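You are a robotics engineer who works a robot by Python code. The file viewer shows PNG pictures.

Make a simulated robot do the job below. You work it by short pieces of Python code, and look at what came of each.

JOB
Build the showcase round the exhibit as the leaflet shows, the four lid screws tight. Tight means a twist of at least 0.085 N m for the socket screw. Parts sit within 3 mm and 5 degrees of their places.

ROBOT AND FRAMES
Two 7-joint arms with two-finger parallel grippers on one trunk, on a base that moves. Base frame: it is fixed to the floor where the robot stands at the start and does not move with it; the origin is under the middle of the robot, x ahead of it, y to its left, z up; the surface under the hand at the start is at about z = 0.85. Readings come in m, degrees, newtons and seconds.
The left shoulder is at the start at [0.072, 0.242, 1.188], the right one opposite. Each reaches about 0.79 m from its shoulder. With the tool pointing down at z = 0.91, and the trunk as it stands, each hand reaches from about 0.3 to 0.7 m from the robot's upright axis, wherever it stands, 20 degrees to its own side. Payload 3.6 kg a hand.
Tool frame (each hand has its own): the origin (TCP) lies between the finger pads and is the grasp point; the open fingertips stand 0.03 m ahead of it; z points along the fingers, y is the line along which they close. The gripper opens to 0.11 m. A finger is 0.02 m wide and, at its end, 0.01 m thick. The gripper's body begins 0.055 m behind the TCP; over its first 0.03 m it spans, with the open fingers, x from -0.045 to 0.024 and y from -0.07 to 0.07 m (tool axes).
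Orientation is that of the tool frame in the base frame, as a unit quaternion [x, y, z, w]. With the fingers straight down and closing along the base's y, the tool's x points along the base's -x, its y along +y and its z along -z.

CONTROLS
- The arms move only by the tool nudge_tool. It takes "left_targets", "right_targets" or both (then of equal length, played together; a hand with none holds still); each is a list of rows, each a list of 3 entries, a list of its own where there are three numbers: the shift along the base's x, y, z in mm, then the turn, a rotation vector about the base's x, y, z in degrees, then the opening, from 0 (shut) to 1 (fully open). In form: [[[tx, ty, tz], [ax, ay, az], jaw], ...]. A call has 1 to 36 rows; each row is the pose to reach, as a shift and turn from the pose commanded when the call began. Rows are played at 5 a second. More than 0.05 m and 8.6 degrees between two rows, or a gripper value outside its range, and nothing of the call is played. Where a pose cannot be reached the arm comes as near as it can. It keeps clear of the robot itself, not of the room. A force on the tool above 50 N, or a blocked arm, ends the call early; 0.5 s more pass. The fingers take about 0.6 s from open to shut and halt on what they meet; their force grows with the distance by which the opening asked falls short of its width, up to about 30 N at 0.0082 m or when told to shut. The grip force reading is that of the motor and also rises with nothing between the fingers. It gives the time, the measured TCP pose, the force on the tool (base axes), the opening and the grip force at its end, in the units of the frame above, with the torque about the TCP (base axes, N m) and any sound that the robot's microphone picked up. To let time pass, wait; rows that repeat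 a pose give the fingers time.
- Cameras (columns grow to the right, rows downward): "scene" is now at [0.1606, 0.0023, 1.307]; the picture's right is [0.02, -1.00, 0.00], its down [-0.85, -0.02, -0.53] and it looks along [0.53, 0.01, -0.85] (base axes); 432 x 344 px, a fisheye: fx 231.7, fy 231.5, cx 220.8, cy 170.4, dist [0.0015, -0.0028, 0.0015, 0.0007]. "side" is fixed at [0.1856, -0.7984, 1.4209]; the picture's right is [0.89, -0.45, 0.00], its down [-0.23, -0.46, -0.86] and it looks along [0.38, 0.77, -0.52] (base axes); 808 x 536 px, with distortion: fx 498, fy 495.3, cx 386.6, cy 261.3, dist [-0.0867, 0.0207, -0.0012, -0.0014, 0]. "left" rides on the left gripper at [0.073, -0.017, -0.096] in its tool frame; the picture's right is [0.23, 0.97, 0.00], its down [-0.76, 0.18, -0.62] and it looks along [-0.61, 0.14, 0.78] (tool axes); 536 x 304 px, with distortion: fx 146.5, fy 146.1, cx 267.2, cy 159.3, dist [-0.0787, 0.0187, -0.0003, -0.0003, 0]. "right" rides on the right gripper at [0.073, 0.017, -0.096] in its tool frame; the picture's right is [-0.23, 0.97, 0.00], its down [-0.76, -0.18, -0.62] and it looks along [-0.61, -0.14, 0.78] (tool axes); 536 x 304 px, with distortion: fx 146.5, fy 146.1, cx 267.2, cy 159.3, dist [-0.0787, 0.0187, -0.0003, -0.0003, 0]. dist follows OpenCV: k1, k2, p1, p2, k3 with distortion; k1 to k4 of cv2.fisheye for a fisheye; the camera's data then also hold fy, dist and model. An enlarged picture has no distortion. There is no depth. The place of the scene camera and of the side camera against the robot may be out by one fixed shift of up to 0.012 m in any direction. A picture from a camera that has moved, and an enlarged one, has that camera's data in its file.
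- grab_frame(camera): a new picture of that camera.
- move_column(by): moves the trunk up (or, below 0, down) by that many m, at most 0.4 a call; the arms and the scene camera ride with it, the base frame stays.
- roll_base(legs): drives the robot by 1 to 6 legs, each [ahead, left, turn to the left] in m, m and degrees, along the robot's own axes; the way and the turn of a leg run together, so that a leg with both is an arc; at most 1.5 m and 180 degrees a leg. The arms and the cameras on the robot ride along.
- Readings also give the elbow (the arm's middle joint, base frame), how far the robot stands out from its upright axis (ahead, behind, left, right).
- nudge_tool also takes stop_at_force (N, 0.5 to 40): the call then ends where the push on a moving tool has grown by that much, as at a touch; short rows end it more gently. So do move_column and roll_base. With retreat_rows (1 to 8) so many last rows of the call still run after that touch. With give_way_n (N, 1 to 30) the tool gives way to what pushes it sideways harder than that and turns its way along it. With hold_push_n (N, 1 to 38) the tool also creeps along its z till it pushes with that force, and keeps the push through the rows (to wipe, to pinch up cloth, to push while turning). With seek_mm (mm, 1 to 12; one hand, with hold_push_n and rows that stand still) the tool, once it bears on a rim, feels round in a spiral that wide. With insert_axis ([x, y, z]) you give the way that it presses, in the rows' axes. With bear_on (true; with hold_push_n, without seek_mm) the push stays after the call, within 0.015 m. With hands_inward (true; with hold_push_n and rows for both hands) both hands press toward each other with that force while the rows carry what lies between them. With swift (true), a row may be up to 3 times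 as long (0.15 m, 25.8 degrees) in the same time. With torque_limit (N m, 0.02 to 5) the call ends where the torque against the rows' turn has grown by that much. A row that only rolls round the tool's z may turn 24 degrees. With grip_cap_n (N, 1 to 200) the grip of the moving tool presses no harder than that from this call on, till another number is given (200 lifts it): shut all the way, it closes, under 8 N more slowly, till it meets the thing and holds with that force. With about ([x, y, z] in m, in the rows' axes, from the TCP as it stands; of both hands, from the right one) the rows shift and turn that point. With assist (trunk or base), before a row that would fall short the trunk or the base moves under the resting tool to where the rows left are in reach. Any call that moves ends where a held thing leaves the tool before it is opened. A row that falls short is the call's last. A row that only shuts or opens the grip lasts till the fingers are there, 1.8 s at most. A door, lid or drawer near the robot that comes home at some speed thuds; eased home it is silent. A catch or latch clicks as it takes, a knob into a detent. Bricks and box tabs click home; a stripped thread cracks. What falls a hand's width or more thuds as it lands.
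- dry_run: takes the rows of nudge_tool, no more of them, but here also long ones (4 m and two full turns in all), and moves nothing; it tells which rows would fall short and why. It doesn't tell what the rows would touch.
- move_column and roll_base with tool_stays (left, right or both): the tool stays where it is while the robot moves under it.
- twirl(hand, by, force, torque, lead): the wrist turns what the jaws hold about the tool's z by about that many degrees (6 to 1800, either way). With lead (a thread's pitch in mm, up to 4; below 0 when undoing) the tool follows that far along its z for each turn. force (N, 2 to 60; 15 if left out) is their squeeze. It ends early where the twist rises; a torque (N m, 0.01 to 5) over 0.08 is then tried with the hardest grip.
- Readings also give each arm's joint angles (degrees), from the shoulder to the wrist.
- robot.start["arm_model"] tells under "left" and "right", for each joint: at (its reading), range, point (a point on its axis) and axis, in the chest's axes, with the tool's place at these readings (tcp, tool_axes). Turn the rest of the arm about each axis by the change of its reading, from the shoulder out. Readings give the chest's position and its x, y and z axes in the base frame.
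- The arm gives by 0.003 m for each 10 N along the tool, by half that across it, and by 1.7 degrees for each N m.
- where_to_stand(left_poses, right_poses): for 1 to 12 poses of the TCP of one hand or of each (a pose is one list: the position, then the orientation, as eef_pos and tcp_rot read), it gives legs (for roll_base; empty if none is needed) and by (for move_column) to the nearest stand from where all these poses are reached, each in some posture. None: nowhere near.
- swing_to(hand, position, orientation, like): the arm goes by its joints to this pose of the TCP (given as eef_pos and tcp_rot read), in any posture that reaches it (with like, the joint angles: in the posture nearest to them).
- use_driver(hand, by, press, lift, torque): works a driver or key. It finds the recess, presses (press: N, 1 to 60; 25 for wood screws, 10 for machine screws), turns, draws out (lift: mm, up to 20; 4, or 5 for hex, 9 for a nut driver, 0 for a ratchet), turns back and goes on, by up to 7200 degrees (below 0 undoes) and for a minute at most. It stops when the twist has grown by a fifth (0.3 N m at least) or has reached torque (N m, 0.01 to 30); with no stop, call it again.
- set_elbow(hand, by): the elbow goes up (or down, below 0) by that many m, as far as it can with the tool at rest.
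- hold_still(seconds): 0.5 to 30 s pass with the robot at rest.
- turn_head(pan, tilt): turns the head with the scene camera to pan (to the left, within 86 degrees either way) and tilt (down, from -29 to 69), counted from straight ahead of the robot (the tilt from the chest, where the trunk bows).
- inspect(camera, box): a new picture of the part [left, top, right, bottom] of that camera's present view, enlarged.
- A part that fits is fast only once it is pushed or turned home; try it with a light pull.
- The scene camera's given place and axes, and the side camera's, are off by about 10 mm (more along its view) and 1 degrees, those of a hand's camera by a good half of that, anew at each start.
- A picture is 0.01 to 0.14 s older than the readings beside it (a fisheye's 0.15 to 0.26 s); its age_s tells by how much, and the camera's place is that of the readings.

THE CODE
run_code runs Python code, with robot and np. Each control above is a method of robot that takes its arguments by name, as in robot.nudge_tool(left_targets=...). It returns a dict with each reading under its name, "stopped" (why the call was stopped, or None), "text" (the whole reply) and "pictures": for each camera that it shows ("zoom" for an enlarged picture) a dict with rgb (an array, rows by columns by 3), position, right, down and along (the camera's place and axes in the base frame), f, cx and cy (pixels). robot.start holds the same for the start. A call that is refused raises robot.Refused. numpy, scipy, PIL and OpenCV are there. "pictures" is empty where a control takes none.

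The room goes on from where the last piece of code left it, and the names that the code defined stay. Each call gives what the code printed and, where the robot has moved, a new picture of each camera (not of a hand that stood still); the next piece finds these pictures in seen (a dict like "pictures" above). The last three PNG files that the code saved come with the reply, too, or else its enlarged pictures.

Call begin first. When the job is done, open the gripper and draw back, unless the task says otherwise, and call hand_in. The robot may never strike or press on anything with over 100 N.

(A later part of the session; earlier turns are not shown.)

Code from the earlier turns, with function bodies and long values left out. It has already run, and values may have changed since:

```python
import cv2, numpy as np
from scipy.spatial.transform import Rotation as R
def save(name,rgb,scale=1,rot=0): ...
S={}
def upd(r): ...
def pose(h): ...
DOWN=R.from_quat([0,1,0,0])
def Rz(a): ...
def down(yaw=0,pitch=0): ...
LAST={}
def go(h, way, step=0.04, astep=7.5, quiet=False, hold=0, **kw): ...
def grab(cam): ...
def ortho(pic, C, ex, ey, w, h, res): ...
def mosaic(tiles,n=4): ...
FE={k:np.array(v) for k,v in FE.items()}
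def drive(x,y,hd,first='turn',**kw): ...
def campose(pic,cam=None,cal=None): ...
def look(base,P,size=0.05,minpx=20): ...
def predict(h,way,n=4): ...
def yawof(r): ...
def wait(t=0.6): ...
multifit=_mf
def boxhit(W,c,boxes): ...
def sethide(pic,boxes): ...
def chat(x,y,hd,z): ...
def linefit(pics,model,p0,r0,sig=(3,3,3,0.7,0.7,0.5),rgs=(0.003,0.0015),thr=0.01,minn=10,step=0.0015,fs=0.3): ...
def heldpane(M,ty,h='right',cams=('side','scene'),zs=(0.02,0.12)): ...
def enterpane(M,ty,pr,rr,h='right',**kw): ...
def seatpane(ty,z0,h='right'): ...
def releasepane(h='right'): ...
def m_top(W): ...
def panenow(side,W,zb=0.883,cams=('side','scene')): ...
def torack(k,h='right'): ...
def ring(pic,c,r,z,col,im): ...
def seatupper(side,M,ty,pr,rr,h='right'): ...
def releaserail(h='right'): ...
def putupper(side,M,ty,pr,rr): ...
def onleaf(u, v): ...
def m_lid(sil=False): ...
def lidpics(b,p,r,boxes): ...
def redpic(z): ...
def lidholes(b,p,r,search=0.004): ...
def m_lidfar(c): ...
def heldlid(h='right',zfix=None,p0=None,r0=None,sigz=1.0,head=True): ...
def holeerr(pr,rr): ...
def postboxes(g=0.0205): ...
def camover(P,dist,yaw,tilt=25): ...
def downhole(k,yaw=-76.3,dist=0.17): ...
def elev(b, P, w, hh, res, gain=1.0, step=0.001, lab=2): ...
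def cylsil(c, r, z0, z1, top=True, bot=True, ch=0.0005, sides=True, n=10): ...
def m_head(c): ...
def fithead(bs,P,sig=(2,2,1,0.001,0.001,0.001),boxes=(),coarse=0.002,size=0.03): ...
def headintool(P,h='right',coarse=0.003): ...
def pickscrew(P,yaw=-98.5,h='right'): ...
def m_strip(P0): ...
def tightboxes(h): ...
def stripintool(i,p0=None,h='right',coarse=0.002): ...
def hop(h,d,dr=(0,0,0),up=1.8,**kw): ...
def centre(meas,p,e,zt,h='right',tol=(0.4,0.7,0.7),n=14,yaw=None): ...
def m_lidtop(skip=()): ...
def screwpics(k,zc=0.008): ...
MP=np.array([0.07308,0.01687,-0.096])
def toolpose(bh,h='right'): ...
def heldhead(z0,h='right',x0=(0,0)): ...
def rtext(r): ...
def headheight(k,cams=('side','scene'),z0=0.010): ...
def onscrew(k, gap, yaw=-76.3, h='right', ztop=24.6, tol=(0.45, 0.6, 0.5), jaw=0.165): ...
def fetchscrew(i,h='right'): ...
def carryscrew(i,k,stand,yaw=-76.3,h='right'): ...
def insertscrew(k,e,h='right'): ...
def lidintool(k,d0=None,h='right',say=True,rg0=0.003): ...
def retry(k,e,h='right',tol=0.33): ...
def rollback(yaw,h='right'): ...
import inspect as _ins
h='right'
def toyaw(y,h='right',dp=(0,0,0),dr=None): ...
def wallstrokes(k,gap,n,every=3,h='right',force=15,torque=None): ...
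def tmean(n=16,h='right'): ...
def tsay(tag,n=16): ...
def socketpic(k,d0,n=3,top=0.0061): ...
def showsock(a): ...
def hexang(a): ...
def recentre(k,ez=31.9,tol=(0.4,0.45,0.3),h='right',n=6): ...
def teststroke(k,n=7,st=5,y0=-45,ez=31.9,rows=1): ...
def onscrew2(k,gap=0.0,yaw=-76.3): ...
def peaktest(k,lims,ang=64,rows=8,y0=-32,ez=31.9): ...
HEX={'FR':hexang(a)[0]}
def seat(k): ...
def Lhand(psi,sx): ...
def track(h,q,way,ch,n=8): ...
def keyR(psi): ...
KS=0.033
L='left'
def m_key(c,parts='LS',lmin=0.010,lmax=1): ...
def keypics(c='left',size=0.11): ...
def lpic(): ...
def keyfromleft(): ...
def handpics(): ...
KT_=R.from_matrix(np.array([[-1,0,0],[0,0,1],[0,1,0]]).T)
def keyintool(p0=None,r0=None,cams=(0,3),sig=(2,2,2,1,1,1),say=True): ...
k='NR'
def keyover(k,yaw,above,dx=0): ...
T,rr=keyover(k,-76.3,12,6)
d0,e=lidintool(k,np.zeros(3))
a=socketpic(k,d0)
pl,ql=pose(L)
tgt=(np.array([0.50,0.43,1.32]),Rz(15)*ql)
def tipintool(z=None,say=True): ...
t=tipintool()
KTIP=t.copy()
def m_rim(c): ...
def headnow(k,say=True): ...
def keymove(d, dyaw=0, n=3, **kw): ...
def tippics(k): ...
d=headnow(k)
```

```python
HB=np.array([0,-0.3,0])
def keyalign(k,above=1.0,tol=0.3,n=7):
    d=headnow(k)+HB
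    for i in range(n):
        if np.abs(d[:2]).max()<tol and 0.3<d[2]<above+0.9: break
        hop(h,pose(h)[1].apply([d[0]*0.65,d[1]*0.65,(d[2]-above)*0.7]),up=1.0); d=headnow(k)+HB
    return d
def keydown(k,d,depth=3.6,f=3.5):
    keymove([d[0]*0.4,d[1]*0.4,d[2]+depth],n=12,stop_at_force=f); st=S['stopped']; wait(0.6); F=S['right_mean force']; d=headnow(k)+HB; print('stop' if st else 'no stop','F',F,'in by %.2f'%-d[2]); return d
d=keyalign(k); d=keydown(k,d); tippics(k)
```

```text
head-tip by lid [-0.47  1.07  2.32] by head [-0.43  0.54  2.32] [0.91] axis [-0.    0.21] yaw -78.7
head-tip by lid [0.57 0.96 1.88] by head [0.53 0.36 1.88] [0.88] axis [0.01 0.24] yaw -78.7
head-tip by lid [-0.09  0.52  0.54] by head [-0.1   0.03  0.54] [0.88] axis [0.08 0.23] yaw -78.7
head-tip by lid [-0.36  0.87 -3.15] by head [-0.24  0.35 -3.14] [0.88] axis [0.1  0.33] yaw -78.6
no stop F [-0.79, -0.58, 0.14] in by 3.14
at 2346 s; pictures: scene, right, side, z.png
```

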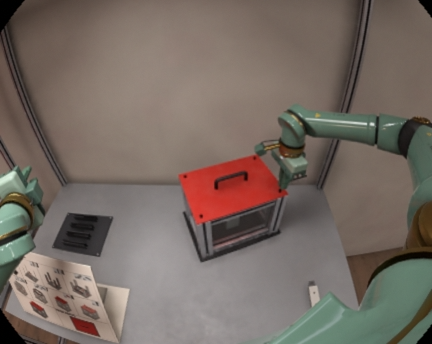

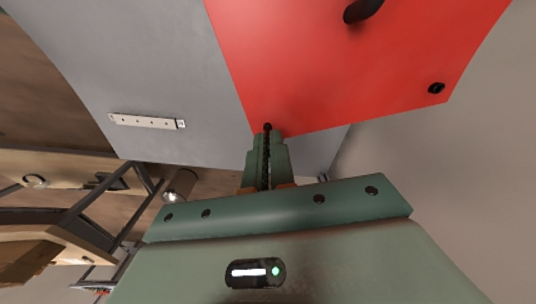

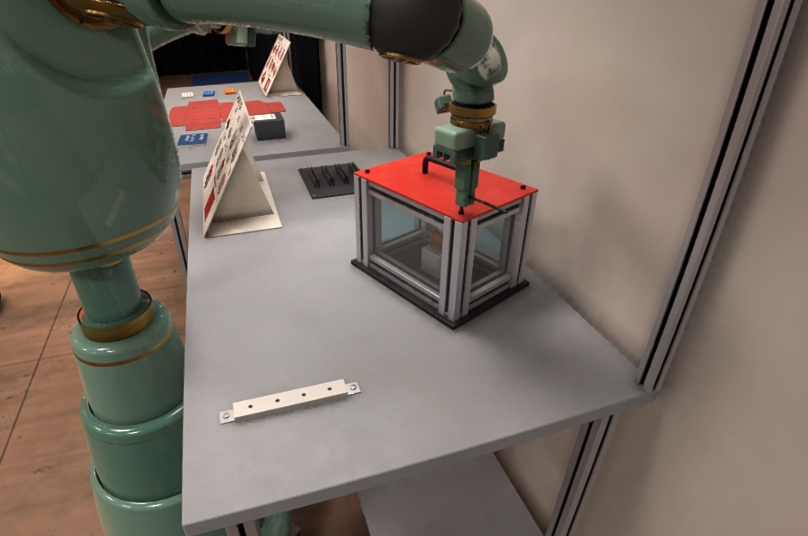

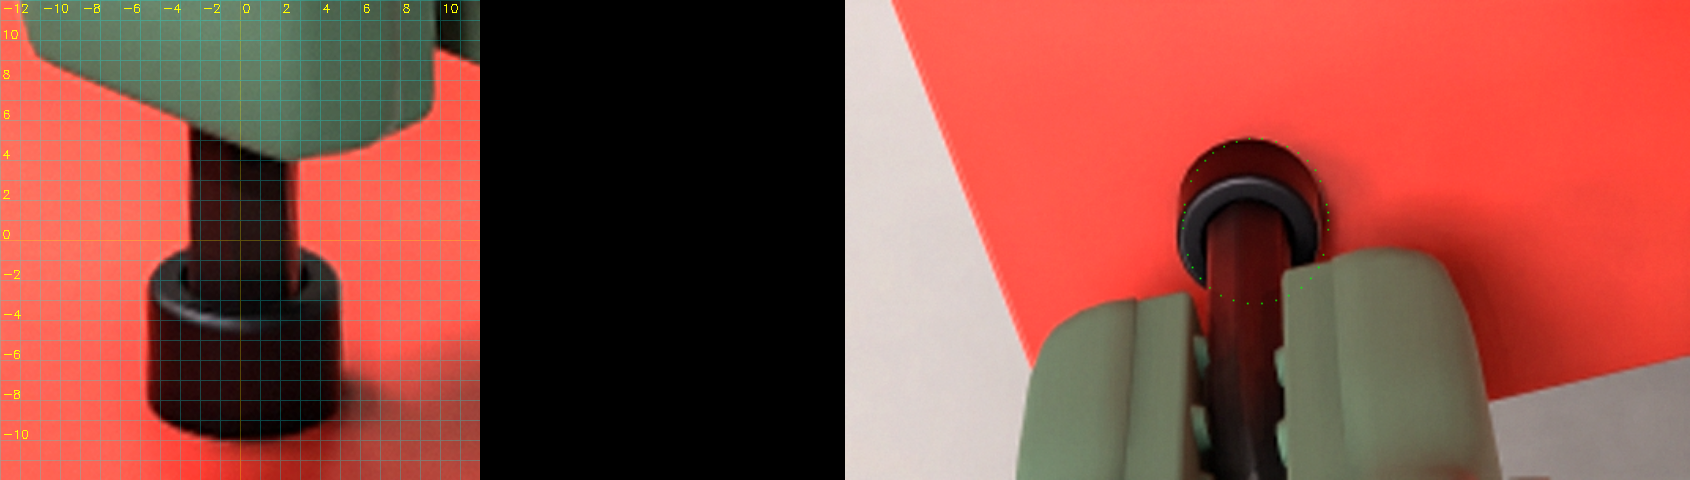

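```python
def twist(n=8):
    T,s,F=tmean(n); ab=pose(h)[1].apply(KTIP)/1000; return T[2]-(ab[0]*F[1]-ab[1]*F[0]),F,s[2]
def keyturn(n,st=3,stop=0.15,ns=8):
    out=[]
    for i in range(n):
        r=keymove([0,0,0],-st,n=2,torque_limit=0.25); ab=pose(h)[1].apply(KTIP)/1000; t0=r['right_torque'][2]; t,F,s=twist(ns); y=yawof(pose(h)[1]*DOWN.inv())
        print('yaw %.1f twist %.3f +-%.3f (first %.2f)'%(y,t,s,t0),'F',np.round(F,1),'op',S['right_opening'],rtext(r)); out.append((y,t))
        if t>stop or r['stopped']: break
    return out
keymove([0,0,1.0],n=5,stop_at_force=2.5); print(S['stopped']); d=headnow(k); print(twist(10))
o=keyturn(7,stop=0.13); d=headnow(k); tippics(k)
```

```text
None
head-tip by lid [-0.32  0.87 -3.52] by head [-0.28  0.31 -3.52] [0.89] axis [0.1 0.3] yaw -78.6
(np.float64(0.0063478324520794315), array([-0.89 , -0.285,  0.611]), np.float64(0.0064498061986388395))
yaw -82.0 twist 0.001 +-0.004 (first 0.01) F [ 1.5 -0.6  1.7] op 0.0047 []
yaw -84.7 twist 0.009 +-0.007 (first 0.05) F [-1.2 -0.4  1.1] op 0.0047 []
yaw -87.7 twist 0.008 +-0.006 (first 0.03) F [-0.9 -0.2  1.1] op 0.0047 []
yaw -90.8 twist 0.018 +-0.008 (first 0.03) F [-1.2 -0.3  1.2] op 0.0047 []
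yaw -93.8 twist 0.040 +-0.005 (first 0.05) F [-1.1 -0.3  1.2] op 0.0047 []
yaw -96.8 twist 0.009 +-0.007 (first 0.09) F [-1.1 -0.4  1.1] op 0.0047 []
yaw -99.8 twist 0.010 +-0.010 (first 0.08) F [-0.9 -0.5  1.2] op 0.0047 []
head-tip by lid [ 0.64  1.16 -4.01] by head [ 0.15  0.75 -4.01] [0.83] axis [-0.03 -0.1 ] yaw -99.8
at 2387 s; pictures: scene, right, side, z.png
```

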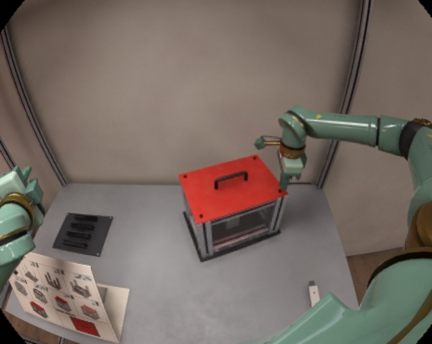

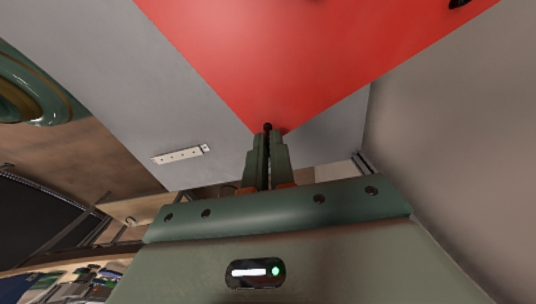

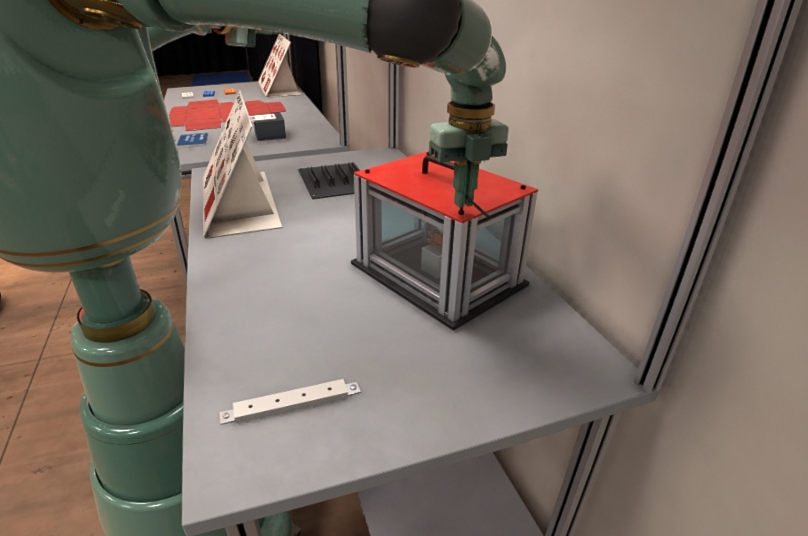

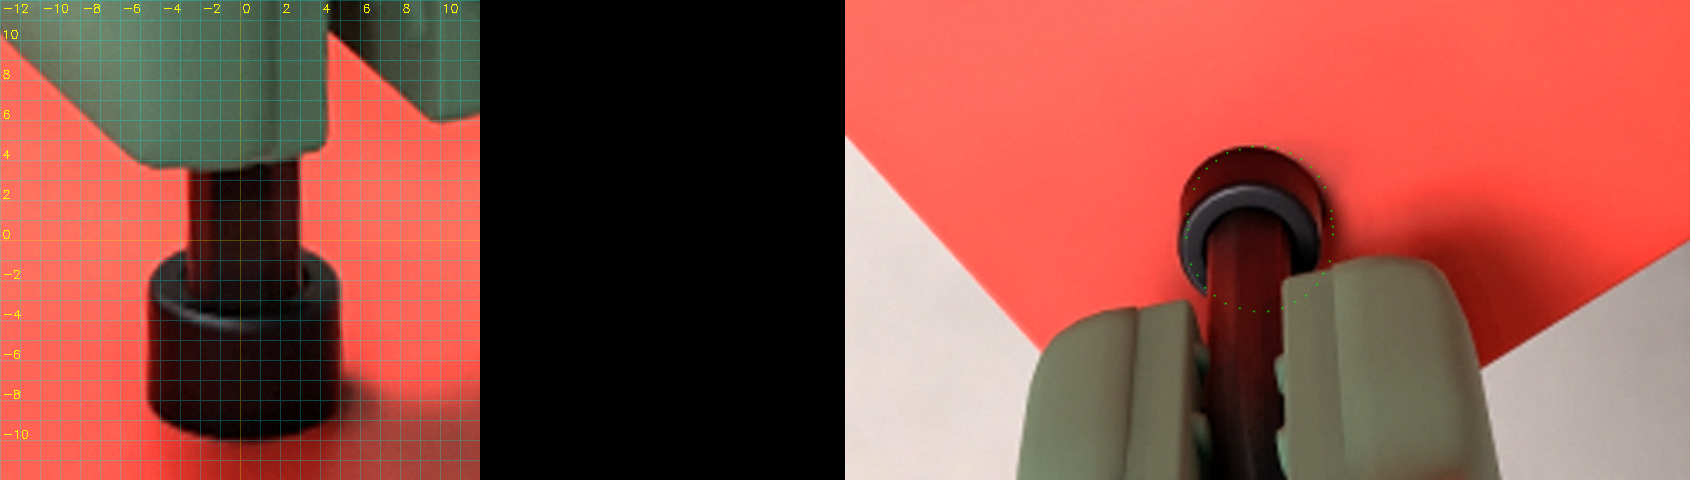

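```python
def keyturn2(n,st=2,goal=0.15,ymin=-175):
    out=[]
    for i in range(n):
        y=yawof(pose(h)[1]*DOWN.inv())
        if y-st<ymin: print('end of the window'); break
        r=keymove([0,0,0],-st,n=1,torque_limit=0.3); ab=pose(h)[1].apply(KTIP)/1000; F=r['right_wrist_force']; t=r['right_torque'][2]-(ab[0]*F[1]-ab[1]*F[0]); y=yawof(pose(h)[1]*DOWN.inv())
        out.append((y,t,r['right_opening'])); x=rtext(r)
        if x: print(x)
        if r['stopped'] or x or t>0.25 or (len(out)>=4 and np.mean([o[1] for o in out[-4:]])>=goal): break
    print(' '.join('%.0f:%.2f'%o[:2] for o in out),'| op',out[-1][2],'F',S['right_wrist_force']); return out
o=keyturn2(15); d=headnow(k); tippics(k)
```

```text
-102:0.01 -104:0.04 -106:0.06 -108:0.07 -110:0.12 -111:0.08 -114:0.11 -116:0.11 -118:0.09 -120:0.14 -122:0.14 -124:0.14 -126:0.10 -128:0.15 -130:0.16 | op 0.0047 F [1.7, -0.3, 1.3]
head-tip by lid [ 0.62  0.89 -3.36] by head [ 0.05  0.19 -3.37] [0.97] axis [-0.23  0.06] yaw -129.8
at 2395 s; pictures: scene, right, side, z.png
```

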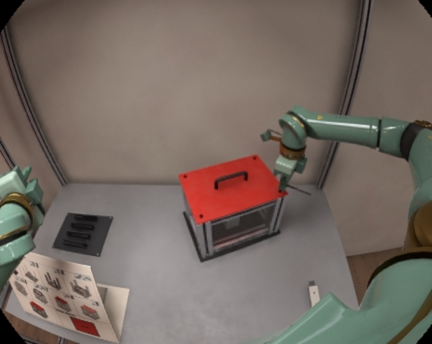

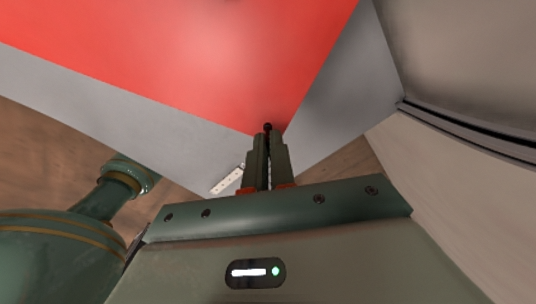

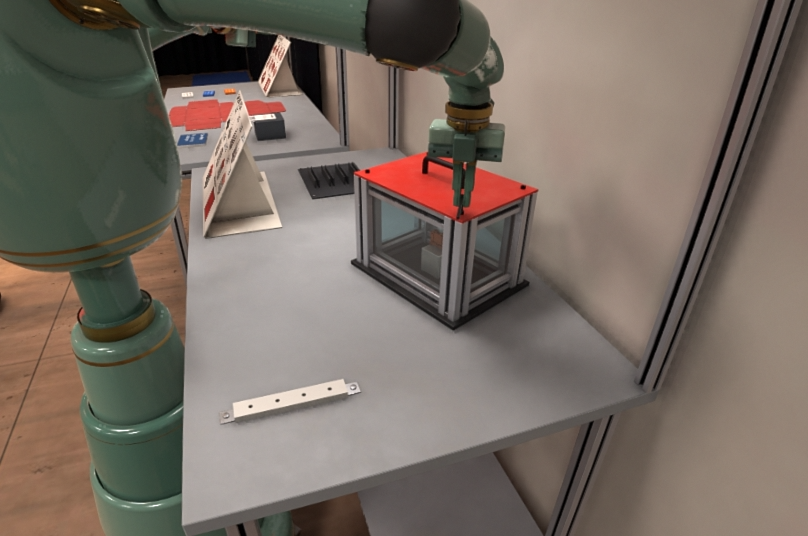

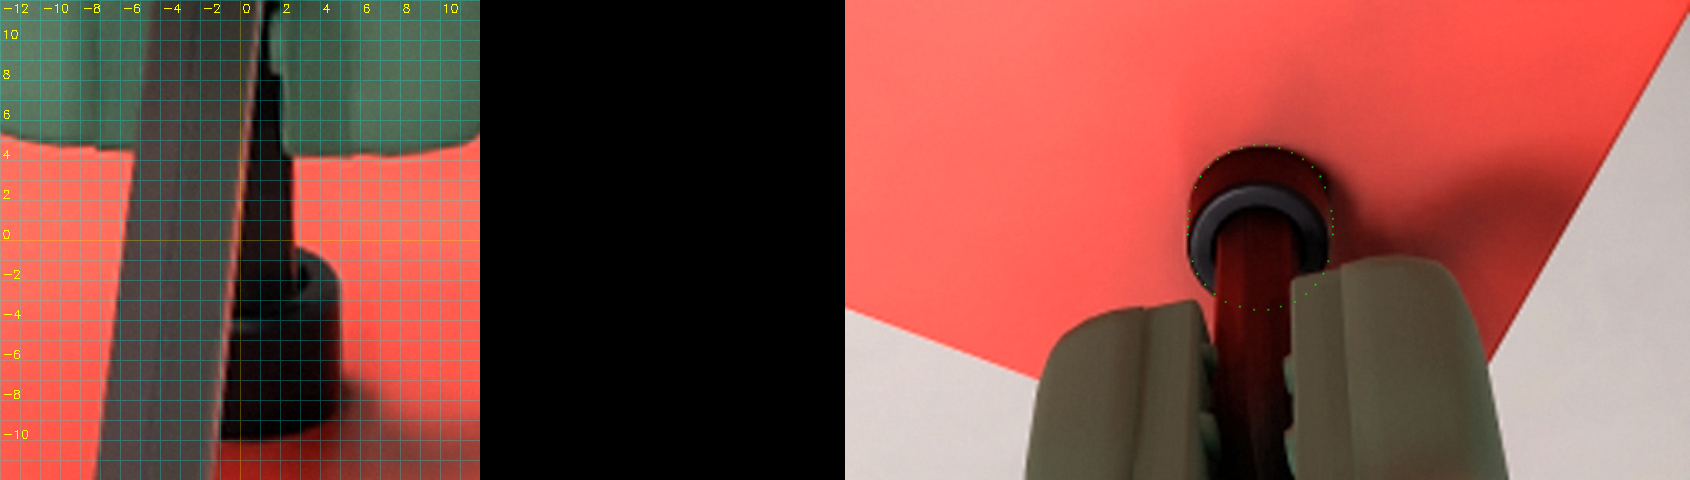

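```python
def keyout(k):
    keymove([0,0,0],2.0,n=1); keymove([0,0,-6],n=6,stop_at_force=6); print(S['stopped'],S['right_wrist_force'],S['right_opening'])
    T,rr=keyover(k,-76.3,12,6); pt,q=pose(h); go(h,[(np.r_[pt[:2],T[2]],None),(T,rr)],step=0.02,astep=6,quiet=True)
    d0,e=lidintool(k,np.zeros(3)); a=socketpic(k,d0); HEX[k]=hexang(a)[0]; print(k,'hex',hexang(a)); t=tipintool(); im=LAST['ims'][0]
    g=headheight(k,z0=0.0065); save('z',mosaic([showsock(a),cv2.resize(im,(823,467))],2)); return t
TW={'NR':o}; t=keyout('NR')
```

```text
None [-0.2, 0.9, 0.2] 0.0047
hole in tool [13.4   0.87 66.22] axis [0.47 0.15] n 38 in 1.00
NR hex (np.float32(27.86258), np.float32(0.737923), (np.int64(199), np.int64(229)))
tip in tool [ 6.05 -0.18 47.6 ] [0.9]
NR head top 6.06 above the lid, gap 0.06 [ 0.25 -0.15] [1.0]
at 2400 s; pictures: scene, right, side, z.png
```

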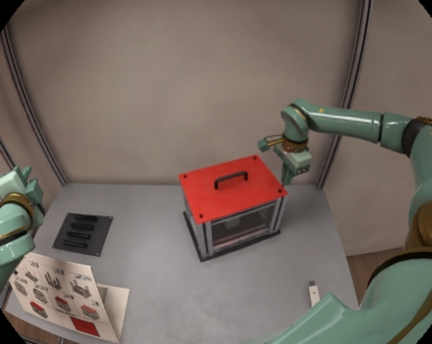

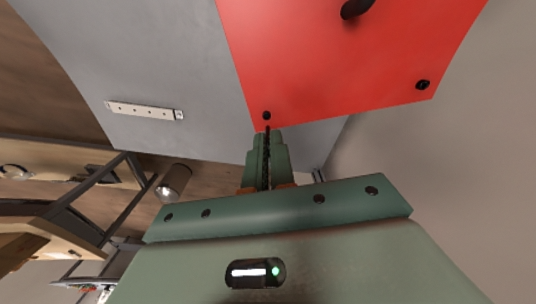

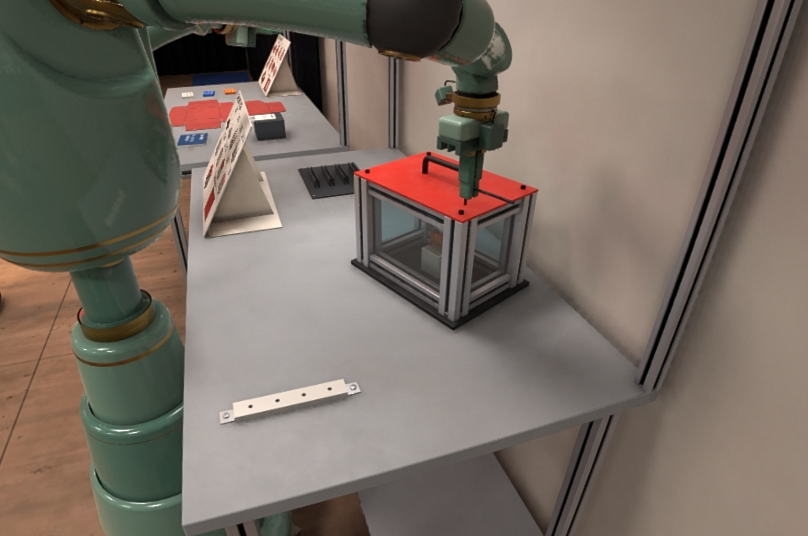

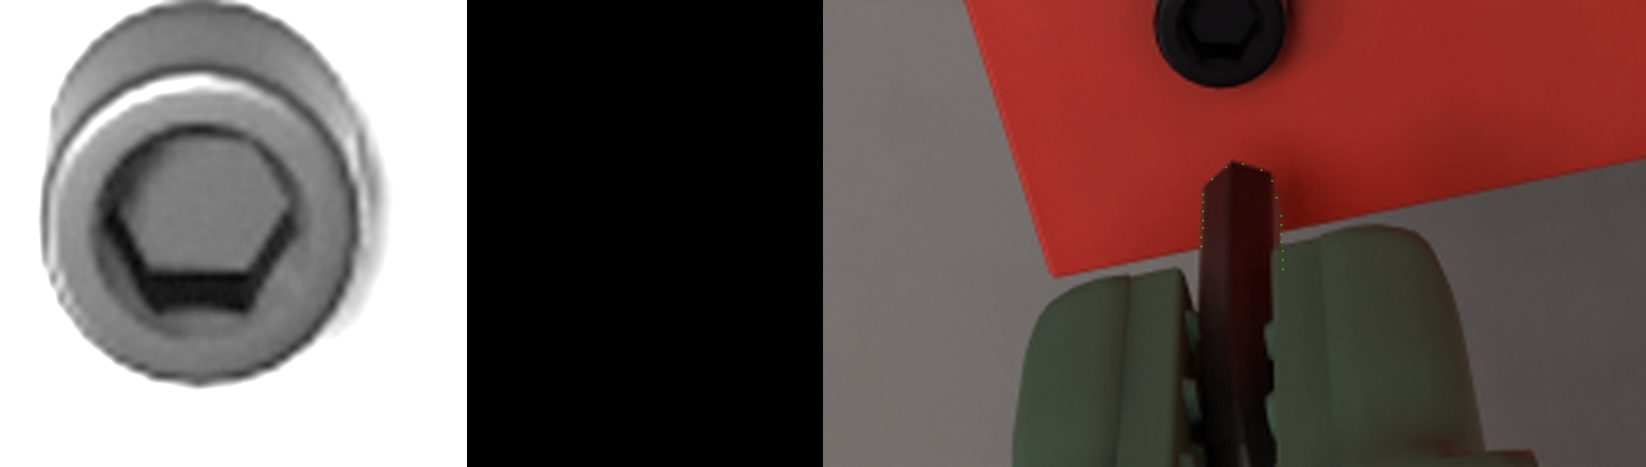

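```python
KTIP=np.array([6.04,-0.25,47.6])
def keyto(k,stand,lo):
    pt,q=pose(h); go(h,[(np.r_[pt[:2],1.19],None),((0.62,-0.06,1.19),down(-76.3))],step=0.03,quiet=True)
    drive(*stand); upd(robot.turn_head(pan=-stand[2]-8,tilt=42))
    T,rr=keyover(k,-76.3,12,6); go(h,[(np.r_[T[:2],1.19],rr),(T,rr)],step=0.025); print(S['right_joint angles'],rtext(LAST['r']))
    d0,e=lidintool(k,np.zeros(3)); a=socketpic(k,d0); ha=hexang(a); yaw=lo+(ha[0]-30-lo)%60; print('hex',ha,'yaw',yaw); LAST['sock']=a; HEX0[k]=ha[0]
    return float(yaw)
HEX0={}
k='FL'; yaw=keyto(k,(0.072,0.08,32),-85)
save('z',mosaic([showsock(LAST['sock']),cv2.resize(look(LAST['bh'],FE['h'+k]+[0,0,0.01],0.05)['rgb'],(823,467))],2))
```

```text
base [0.0708, 0.084, 31.8] None
right p [0.7399 0.0967 1.1314] z [-0.002 -0.003 -1.   ] yaw -76.0 F [0.6, 0.1, -0.2] T [0.06, 0.0, 0.0] op 0.0047 gf 30.3 stop None
[76.9, 33.8, -83.3, 50.4, -128.3, 98.3, -85.6] []
hole in tool [15.37  1.31 64.95] axis [0.12 0.34] n 42 in 0.95
hex (np.float32(13.363937), np.float32(0.72621554), (np.int64(238), np.int64(308))) yaw -76.63606
at 2407 s; pictures: scene, right, left, side, z.png
```

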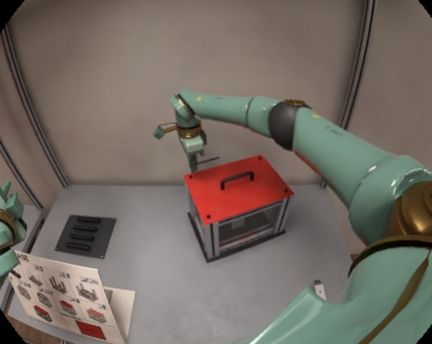

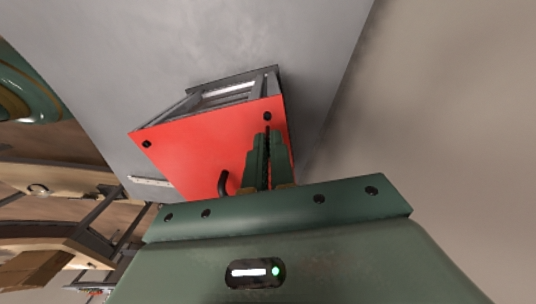

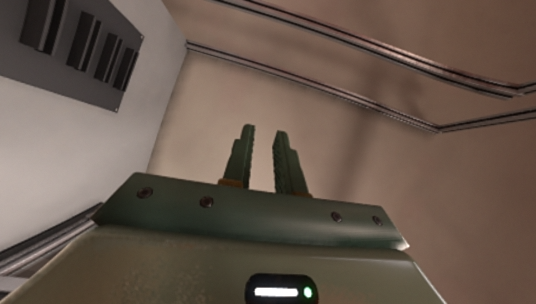

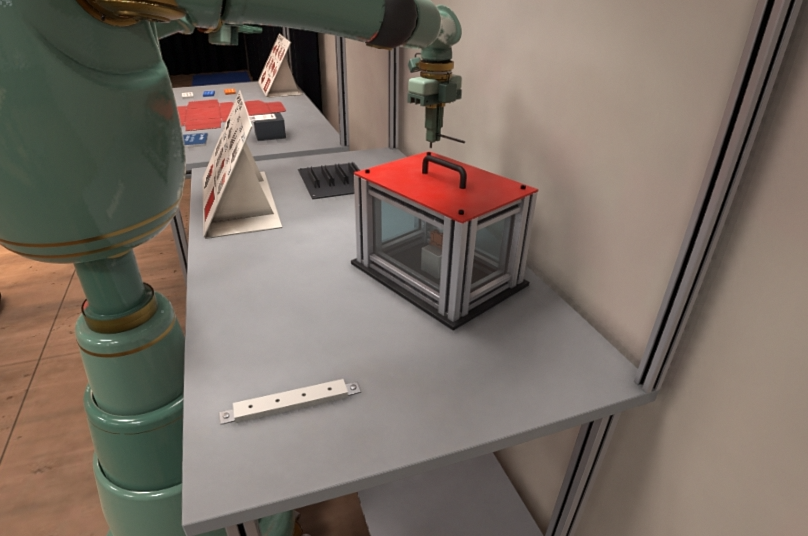

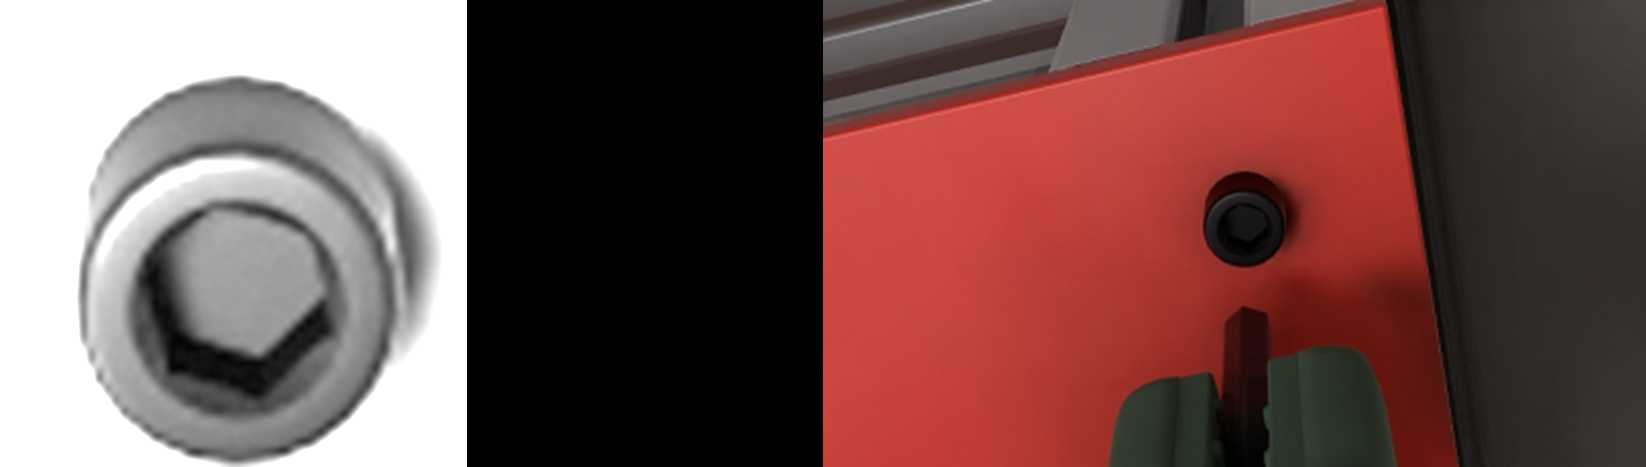

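```python
HW={}
def headworld(k):
    s=grab('side'); P=np.r_[FE['h'+k][:2],1.0719]; pic=sethide(look(s,P-[0,0,0.003],0.03),tightboxes('right'))
    m=lambda c:[sg for sg in m_head(c) if (sg[0][2]+sg[1][2])/2>-0.0055]
    p,r=multifit([pic],m,P,Rz(0),[np.zeros(3)],sig=(0.3,0.3,0.3,0.001,0.001,0.001),rng=(0.0008,0.0005,0.0004),step=0.0004,thr=0.03); HW[k]=p; return p
def tipside(k):
    s=grab('side'); pt,q=pose(h); r0=q*KT_; tip=pt+q.apply(KTIP/1000); p0=tip-r0.apply([0,KS,0])
    bx=tightboxes('right')+[(HW[k]-[0,0,0.003],Rz(0),[0.005,0.005,0.0035])]
    pic=sethide(look(s,tip+[0,0,0.002],0.03),bx); c=campose(pic)[0]
    m=lambda c_:m_key(c_,'S',lmin=0.018)
    st=[np.array([0,0,z/1000])+np.cross([0,0,1],(tip-c)/np.linalg.norm(tip-c))*x/1000 for z in(-1,0,1) for x in(-1,0,1)]
    p,r=multifit([pic],m,p0,r0,st,sig=(1,1,1,0.001,0.001,0.001),rng=(0.0008,0.0005,0.0003),step=0.0004,thr=0.03); LAST['sd']=LAST['ims'][0]
    return p+r.apply([0,KS,0]),c,LAST['fitq']
def headface(bh,ez,guess):
    pt,q=toolpose(bh); res=0.00005; C=pt+q.apply(np.r_[guess[:2],ez]/1000); ex,ey=q.apply([0,1,0]),q.apply([1,0,0])
    a=np.mean([ortho(look(bh,C,0.024,minpx=10),C,ex,ey,0.02,0.02,res).astype(np.float32) for _ in range(2)],0); a=cv2.GaussianBlur(a,(0,0),1.2)
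    red=np.clip((a[:,:,0]-a[:,:,2]+2)/(a[:,:,0]+a[:,:,2]+12)/0.22,0,1)   # 0 on the grey top face, 1 on red
    n=a.shape[0]; u=(np.arange(n)-(n-1)/2)*res; W=C+u[None,:,None]*ex-u[:,None,None]*ey
    bx=[(pt+q.apply((KTIP-[0,0,16])/1000),q,[0.0033,0.003,0.0164])]+[(pt+q.apply([0.0007,s*0.008,0.0155]),q,[0.011,0.0062,0.0162]) for s in(1,-1)]
    hid=boxhit(W[::4,::4].reshape(-1,3),campose(bh)[0],bx).reshape(n//4,n//4); hid=cv2.resize(hid.astype(np.uint8),(n,n),interpolation=cv2.INTER_NEAREST)>0
    f=np.where(hid,0,red*2-1).astype(np.float32); Y,X=np.mgrid[-112:113,-112:113]; rr_=np.hypot(X,Y)*0.05
    K=(np.where((rr_>4.95)&(rr_<5.55),1,0)-np.where((rr_>4.2)&(rr_<4.8),1.15,0)).astype(np.float32)
    sc=cv2.filter2D(f,-1,K,borderType=cv2.BORDER_CONSTANT); sc[:110]=sc[-110:]=-1e9; sc[:,:110]=sc[:,-110:]=-1e9; cy,cx=np.unravel_index(sc.argmax(),sc.shape)
    im=np.clip(a*2.2,0,255).astype(np.uint8); cv2.circle(im,(int(cx),int(cy)),100,(0,255,0),1); LAST['hn']=im; LAST['facea']=a
    return np.array([guess[0]-(cy-(n-1)/2)*0.05,guess[1]+(cx-(n-1)/2)*0.05,ez]),sc.max()/K[K>0].sum()/2.15
def headnow2(k,say=True,dz=None):
    pt,q=pose(h); g=q.inv().apply(HW[k]-pt)*1000; bh=grab('right'); fq=None; lat=np.nan
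    if dz is None:
        t,c,fq=tipside(k); dw=(HW[k]-t)*1000; v=(HW[k]-c)/np.linalg.norm(HW[k]-c); rt=np.cross(v,[0,0,1]); rt/=np.linalg.norm(rt); up=np.cross(rt,v); dz=-dw[2]
    e,sc=headface(bh,KTIP[2]+dz,g); d=e-KTIP
    if fq is not None:
        for _ in range(3):   # make the height agree with the side view
            dz+=(q.apply(d)@up-dw@up)/up[2]; cam=MP*1000; e=cam+(e-cam)*(KTIP[2]+dz-cam[2])/(e[2]-cam[2]); d=e-KTIP
        lat=q.apply(d)@rt-dw@rt
    if say: print('head-tip',np.round(d,2),'score %.2f'%sc,'side',fq,'misfit %.2f'%lat,'by reading',np.round(g-KTIP,1),'yaw %.1f'%yawof(q*DOWN.inv()))
    return d
def tippics(k):
    s=grab('side'); P=FE['h'+k]+[0,0,0.0061]
    save('z',mosaic([elev(s,P+[0,0,0.002],0.024,0.024,0.00005,1.8),cv2.resize(LAST['hn'],(480,480)),cv2.resize(LAST['sd'][:,130:680],(480,480))],3))
print(MP,headworld(k)); d=headnow2(k)
yaw=-16.6; keymove(d*[1,1,0]+[0,0,d[2]-7],0,n=3); keymove([0,0,0],yaw-yawof(pose(h)[1]*DOWN.inv()),n=9); d=headnow2(k); print(S['right_joint angles'])
keymove(d-[0,0,2.2],yaw-yawof(pose(h)[1]*DOWN.inv()),n=4,stop_at_force=2.5); d=headnow2(k); tippics(k)
```

```text
[ 0.07308  0.01687 -0.096  ] [0.73628361 0.10823372 1.07194345]
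head-tip [ 6.45  0.97 12.22] score 0.39 side [1.0] misfit 0.30 by reading [ 6.3 -0.4 12.2] yaw -76.0
head-tip [-0.59 -0.51  5.97] score 0.34 side [1.0] misfit 0.40 by reading [ 0.8 -0.3  4.3] yaw -17.1
[79.4, 30.5, -90.5, 45.3, -121.0, 94.2, -144.4]
head-tip [-0.27  0.66  2.49] score 0.33 side [1.0] misfit 0.51 by reading [0.4 1.2 2.5] yaw -16.6
at 2412 s; pictures: scene, right, side, z.png
```

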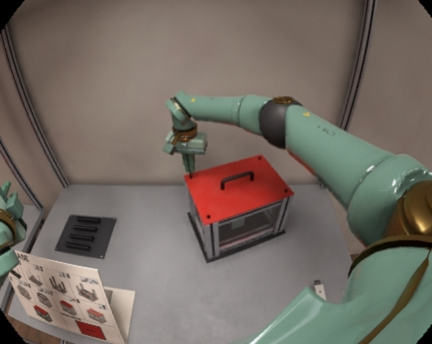

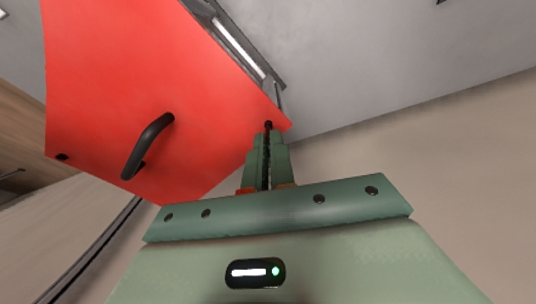

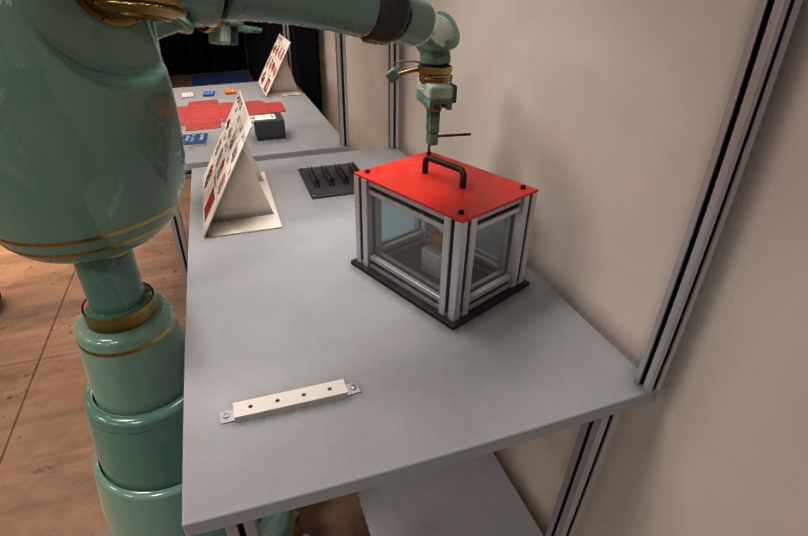

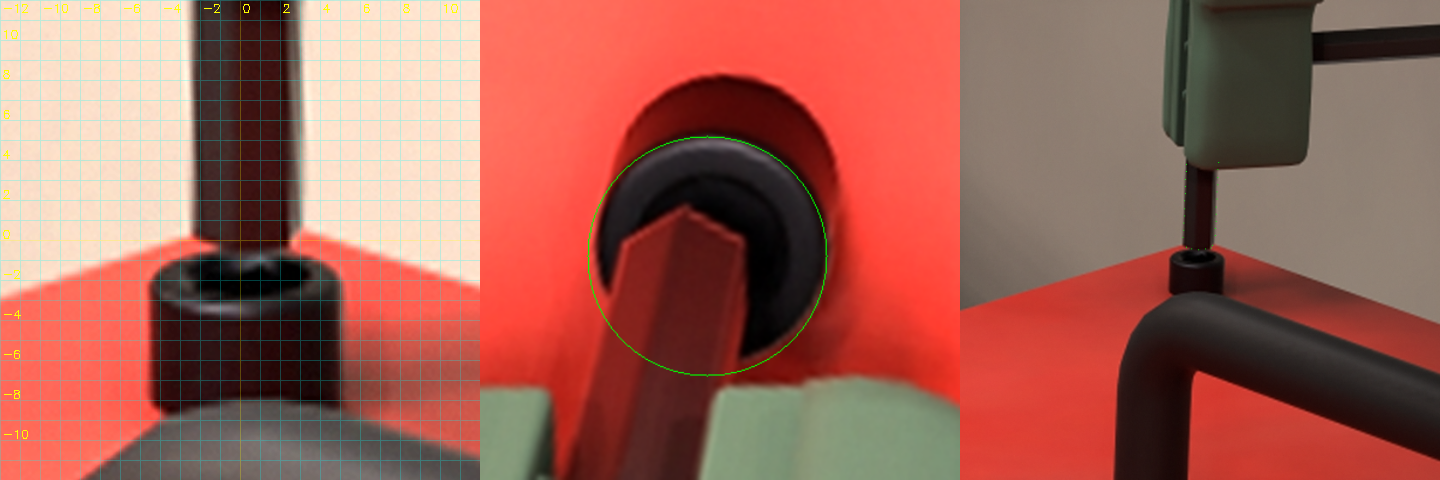

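```python
src=_ins.getsource(headface).replace('(rr_>4.95)&(rr_<5.55)','(rr_>4.8)&(rr_<5.3)').replace('(rr_>4.2)&(rr_<4.8),1.15','(rr_>4.25)&(rr_<4.75),1.12').replace('100,(0,255,0)','96,(0,255,0)'); exec(src)
def keyalign(k,above=1.6,tol=0.3,n=8):
    d=headnow2(k)
    for i in range(n):
        if np.abs(d[:2]).max()<tol and 0.5<d[2]<above+0.9: break
        hop(h,pose(h)[1].apply([d[0]*0.65,d[1]*0.65,(d[2]-above)*0.7]),up=1.0); d=headnow2(k)
    return d
def keydown(k,d,depth=3.9,f=3.5):
    z0=pose(h)[0][2]; keymove([d[0]*0.4,d[1]*0.4,d[2]+depth],n=14,stop_at_force=f); st=S['stopped']; wait(0.6); F=S['right_mean force']
    dz=d[2]-(z0-pose(h)[0][2])*1000; print('stop' if st else 'no stop','F',F,'in by %.2f (from the readings)'%-dz); headnow2(k,dz=dz); return dz
d=keyalign(k); dz=keydown(k,d); tippics(k)
```

```text
head-tip [-0.11  0.66  2.47] score 0.32 side [1.0] misfit 0.36 by reading [0.4 1.2 2.5] yaw -16.6
head-tip [ 0.73  0.14 -0.66] score 0.29 side [0.85] misfit -0.72 by reading [-0.5  0.7  0.6] yaw -16.6
head-tip [-0.92 -0.31  3.  ] score 0.32 side [1.0] misfit 0.31 by reading [-0.7 -0.6  3. ] yaw -16.6
head-tip [ 0.2  -0.34  1.84] score 0.30 side [0.89] misfit -0.10 by reading [-0.8  0.2  1.3] yaw -16.6
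head-tip [-0.38  0.49  2.28] score 0.31 side [1.0] misfit 0.33 by reading [1.  0.7 1.6] yaw -16.6
head-tip [0.74 0.49 0.4 ] score 0.30 side [1.0] misfit -0.21 by reading [0.5 0.2 1.3] yaw -16.6
head-tip [-0.9  -0.09  2.5 ] score 0.32 side [1.0] misfit 0.24 by reading [-0.6 -0.1  2.3] yaw -16.6
head-tip [-0.35  0.05  2.08] score 0.32 side [1.0] misfit 0.28 by reading [-1.  -0.4  2. ] yaw -16.6
head-tip [-0.13  0.11  1.96] score 0.30 side [0.85] misfit 0.35 by reading [-1.  -0.5  2.2] yaw -16.6
no stop F [-0.66, -0.69, 1.23] in by 3.54 (from the readings)
head-tip [-0.03 -0.22 -3.54] score 0.27 side None misfit nan by reading [ 0.3 -0.1 -3.3] yaw -16.6
at 2422 s; pictures: scene, right, side, z.png
```

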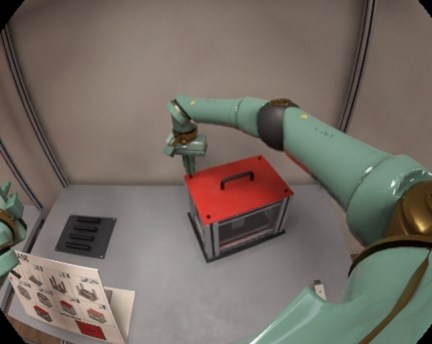

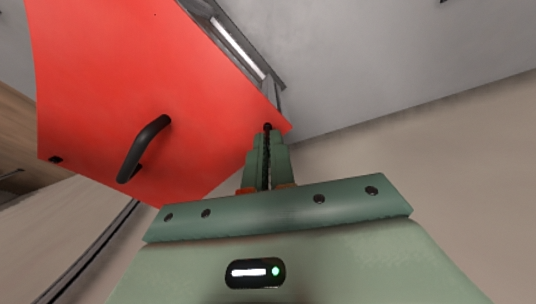

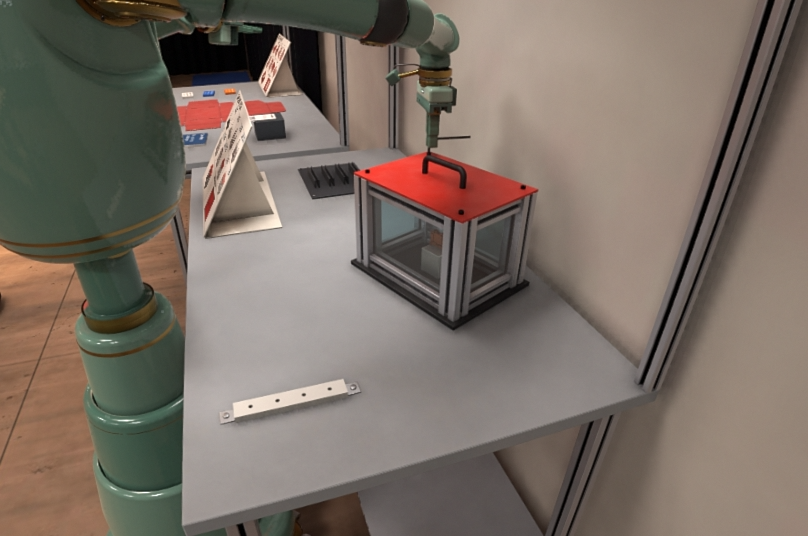

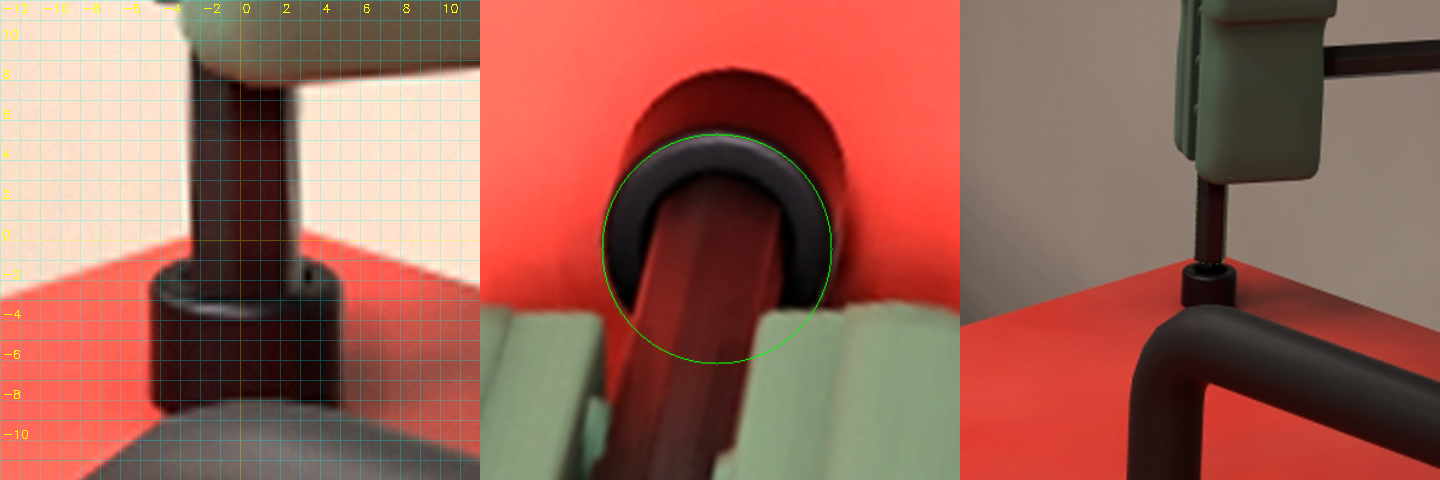

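```python
def keyout(k):
    keymove([0,0,0],2.0,n=1); keymove([0,0,-6],n=6,stop_at_force=6); print(S['stopped'],S['right_wrist_force'],S['right_opening'])
    T,rr=keyover(k,-76.3,12,6); pt,q=pose(h); go(h,[(np.r_[pt[:2],T[2]],None),(T,rr)],step=0.02,astep=6,quiet=True)
    return sockread(k)
def sockread(k):
    d=headnow2(k); bh=grab('right'); pt,q=toolpose(bh); P=pt+q.apply((KTIP+d)/1000)
    a=np.mean([ortho(look(bh,P,0.016,minpx=10),P,[1,0,0],[0,1,0],0.014,0.014,0.00003).astype(np.float32) for _ in range(3)],0)
    ha=hexang(a); print(k,'hex',ha); t=tipintool(); im=LAST['ims'][0]; save('z',mosaic([showsock(a),cv2.resize(im,(823,467))],2)); return float(ha[0])
o=keyturn2(34,goal=0.145,ymin=-100); TW[k]=o
if np.mean([x[1] for x in o[-4:]])>=0.145: HEX[k]=keyout(k)
```

```text
-18:-0.05 -20:0.01 -22:0.07 -24:0.05 -26:0.04 -28:0.04 -30:0.09 -32:0.10 -34:0.08 -36:0.08 -38:0.07 -40:0.07 -42:0.06 -44:0.14 -46:0.09 -48:0.12 -50:0.12 -52:0.13 -54:0.15 -56:0.11 -58:0.13 -60:0.16 -62:0.15 -64:0.14 -66:0.17 | op 0.0047 F [-0.1, 0.9, 0.4]
None [0.3, 0.3, -0.1] 0.0047
head-tip [ 5.07  0.51 13.09] score 0.38 side [1.0] misfit 0.10 by reading [ 5.5  0.5 12.7] yaw -76.2
FL hex (np.float32(31.413515), np.float32(0.6513798), (np.int64(227), np.int64(232)))
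tip in tool [ 6.12 -0.23 47.6 ] [0.88]
at 2438 s; pictures: scene, right, side, z.png
```

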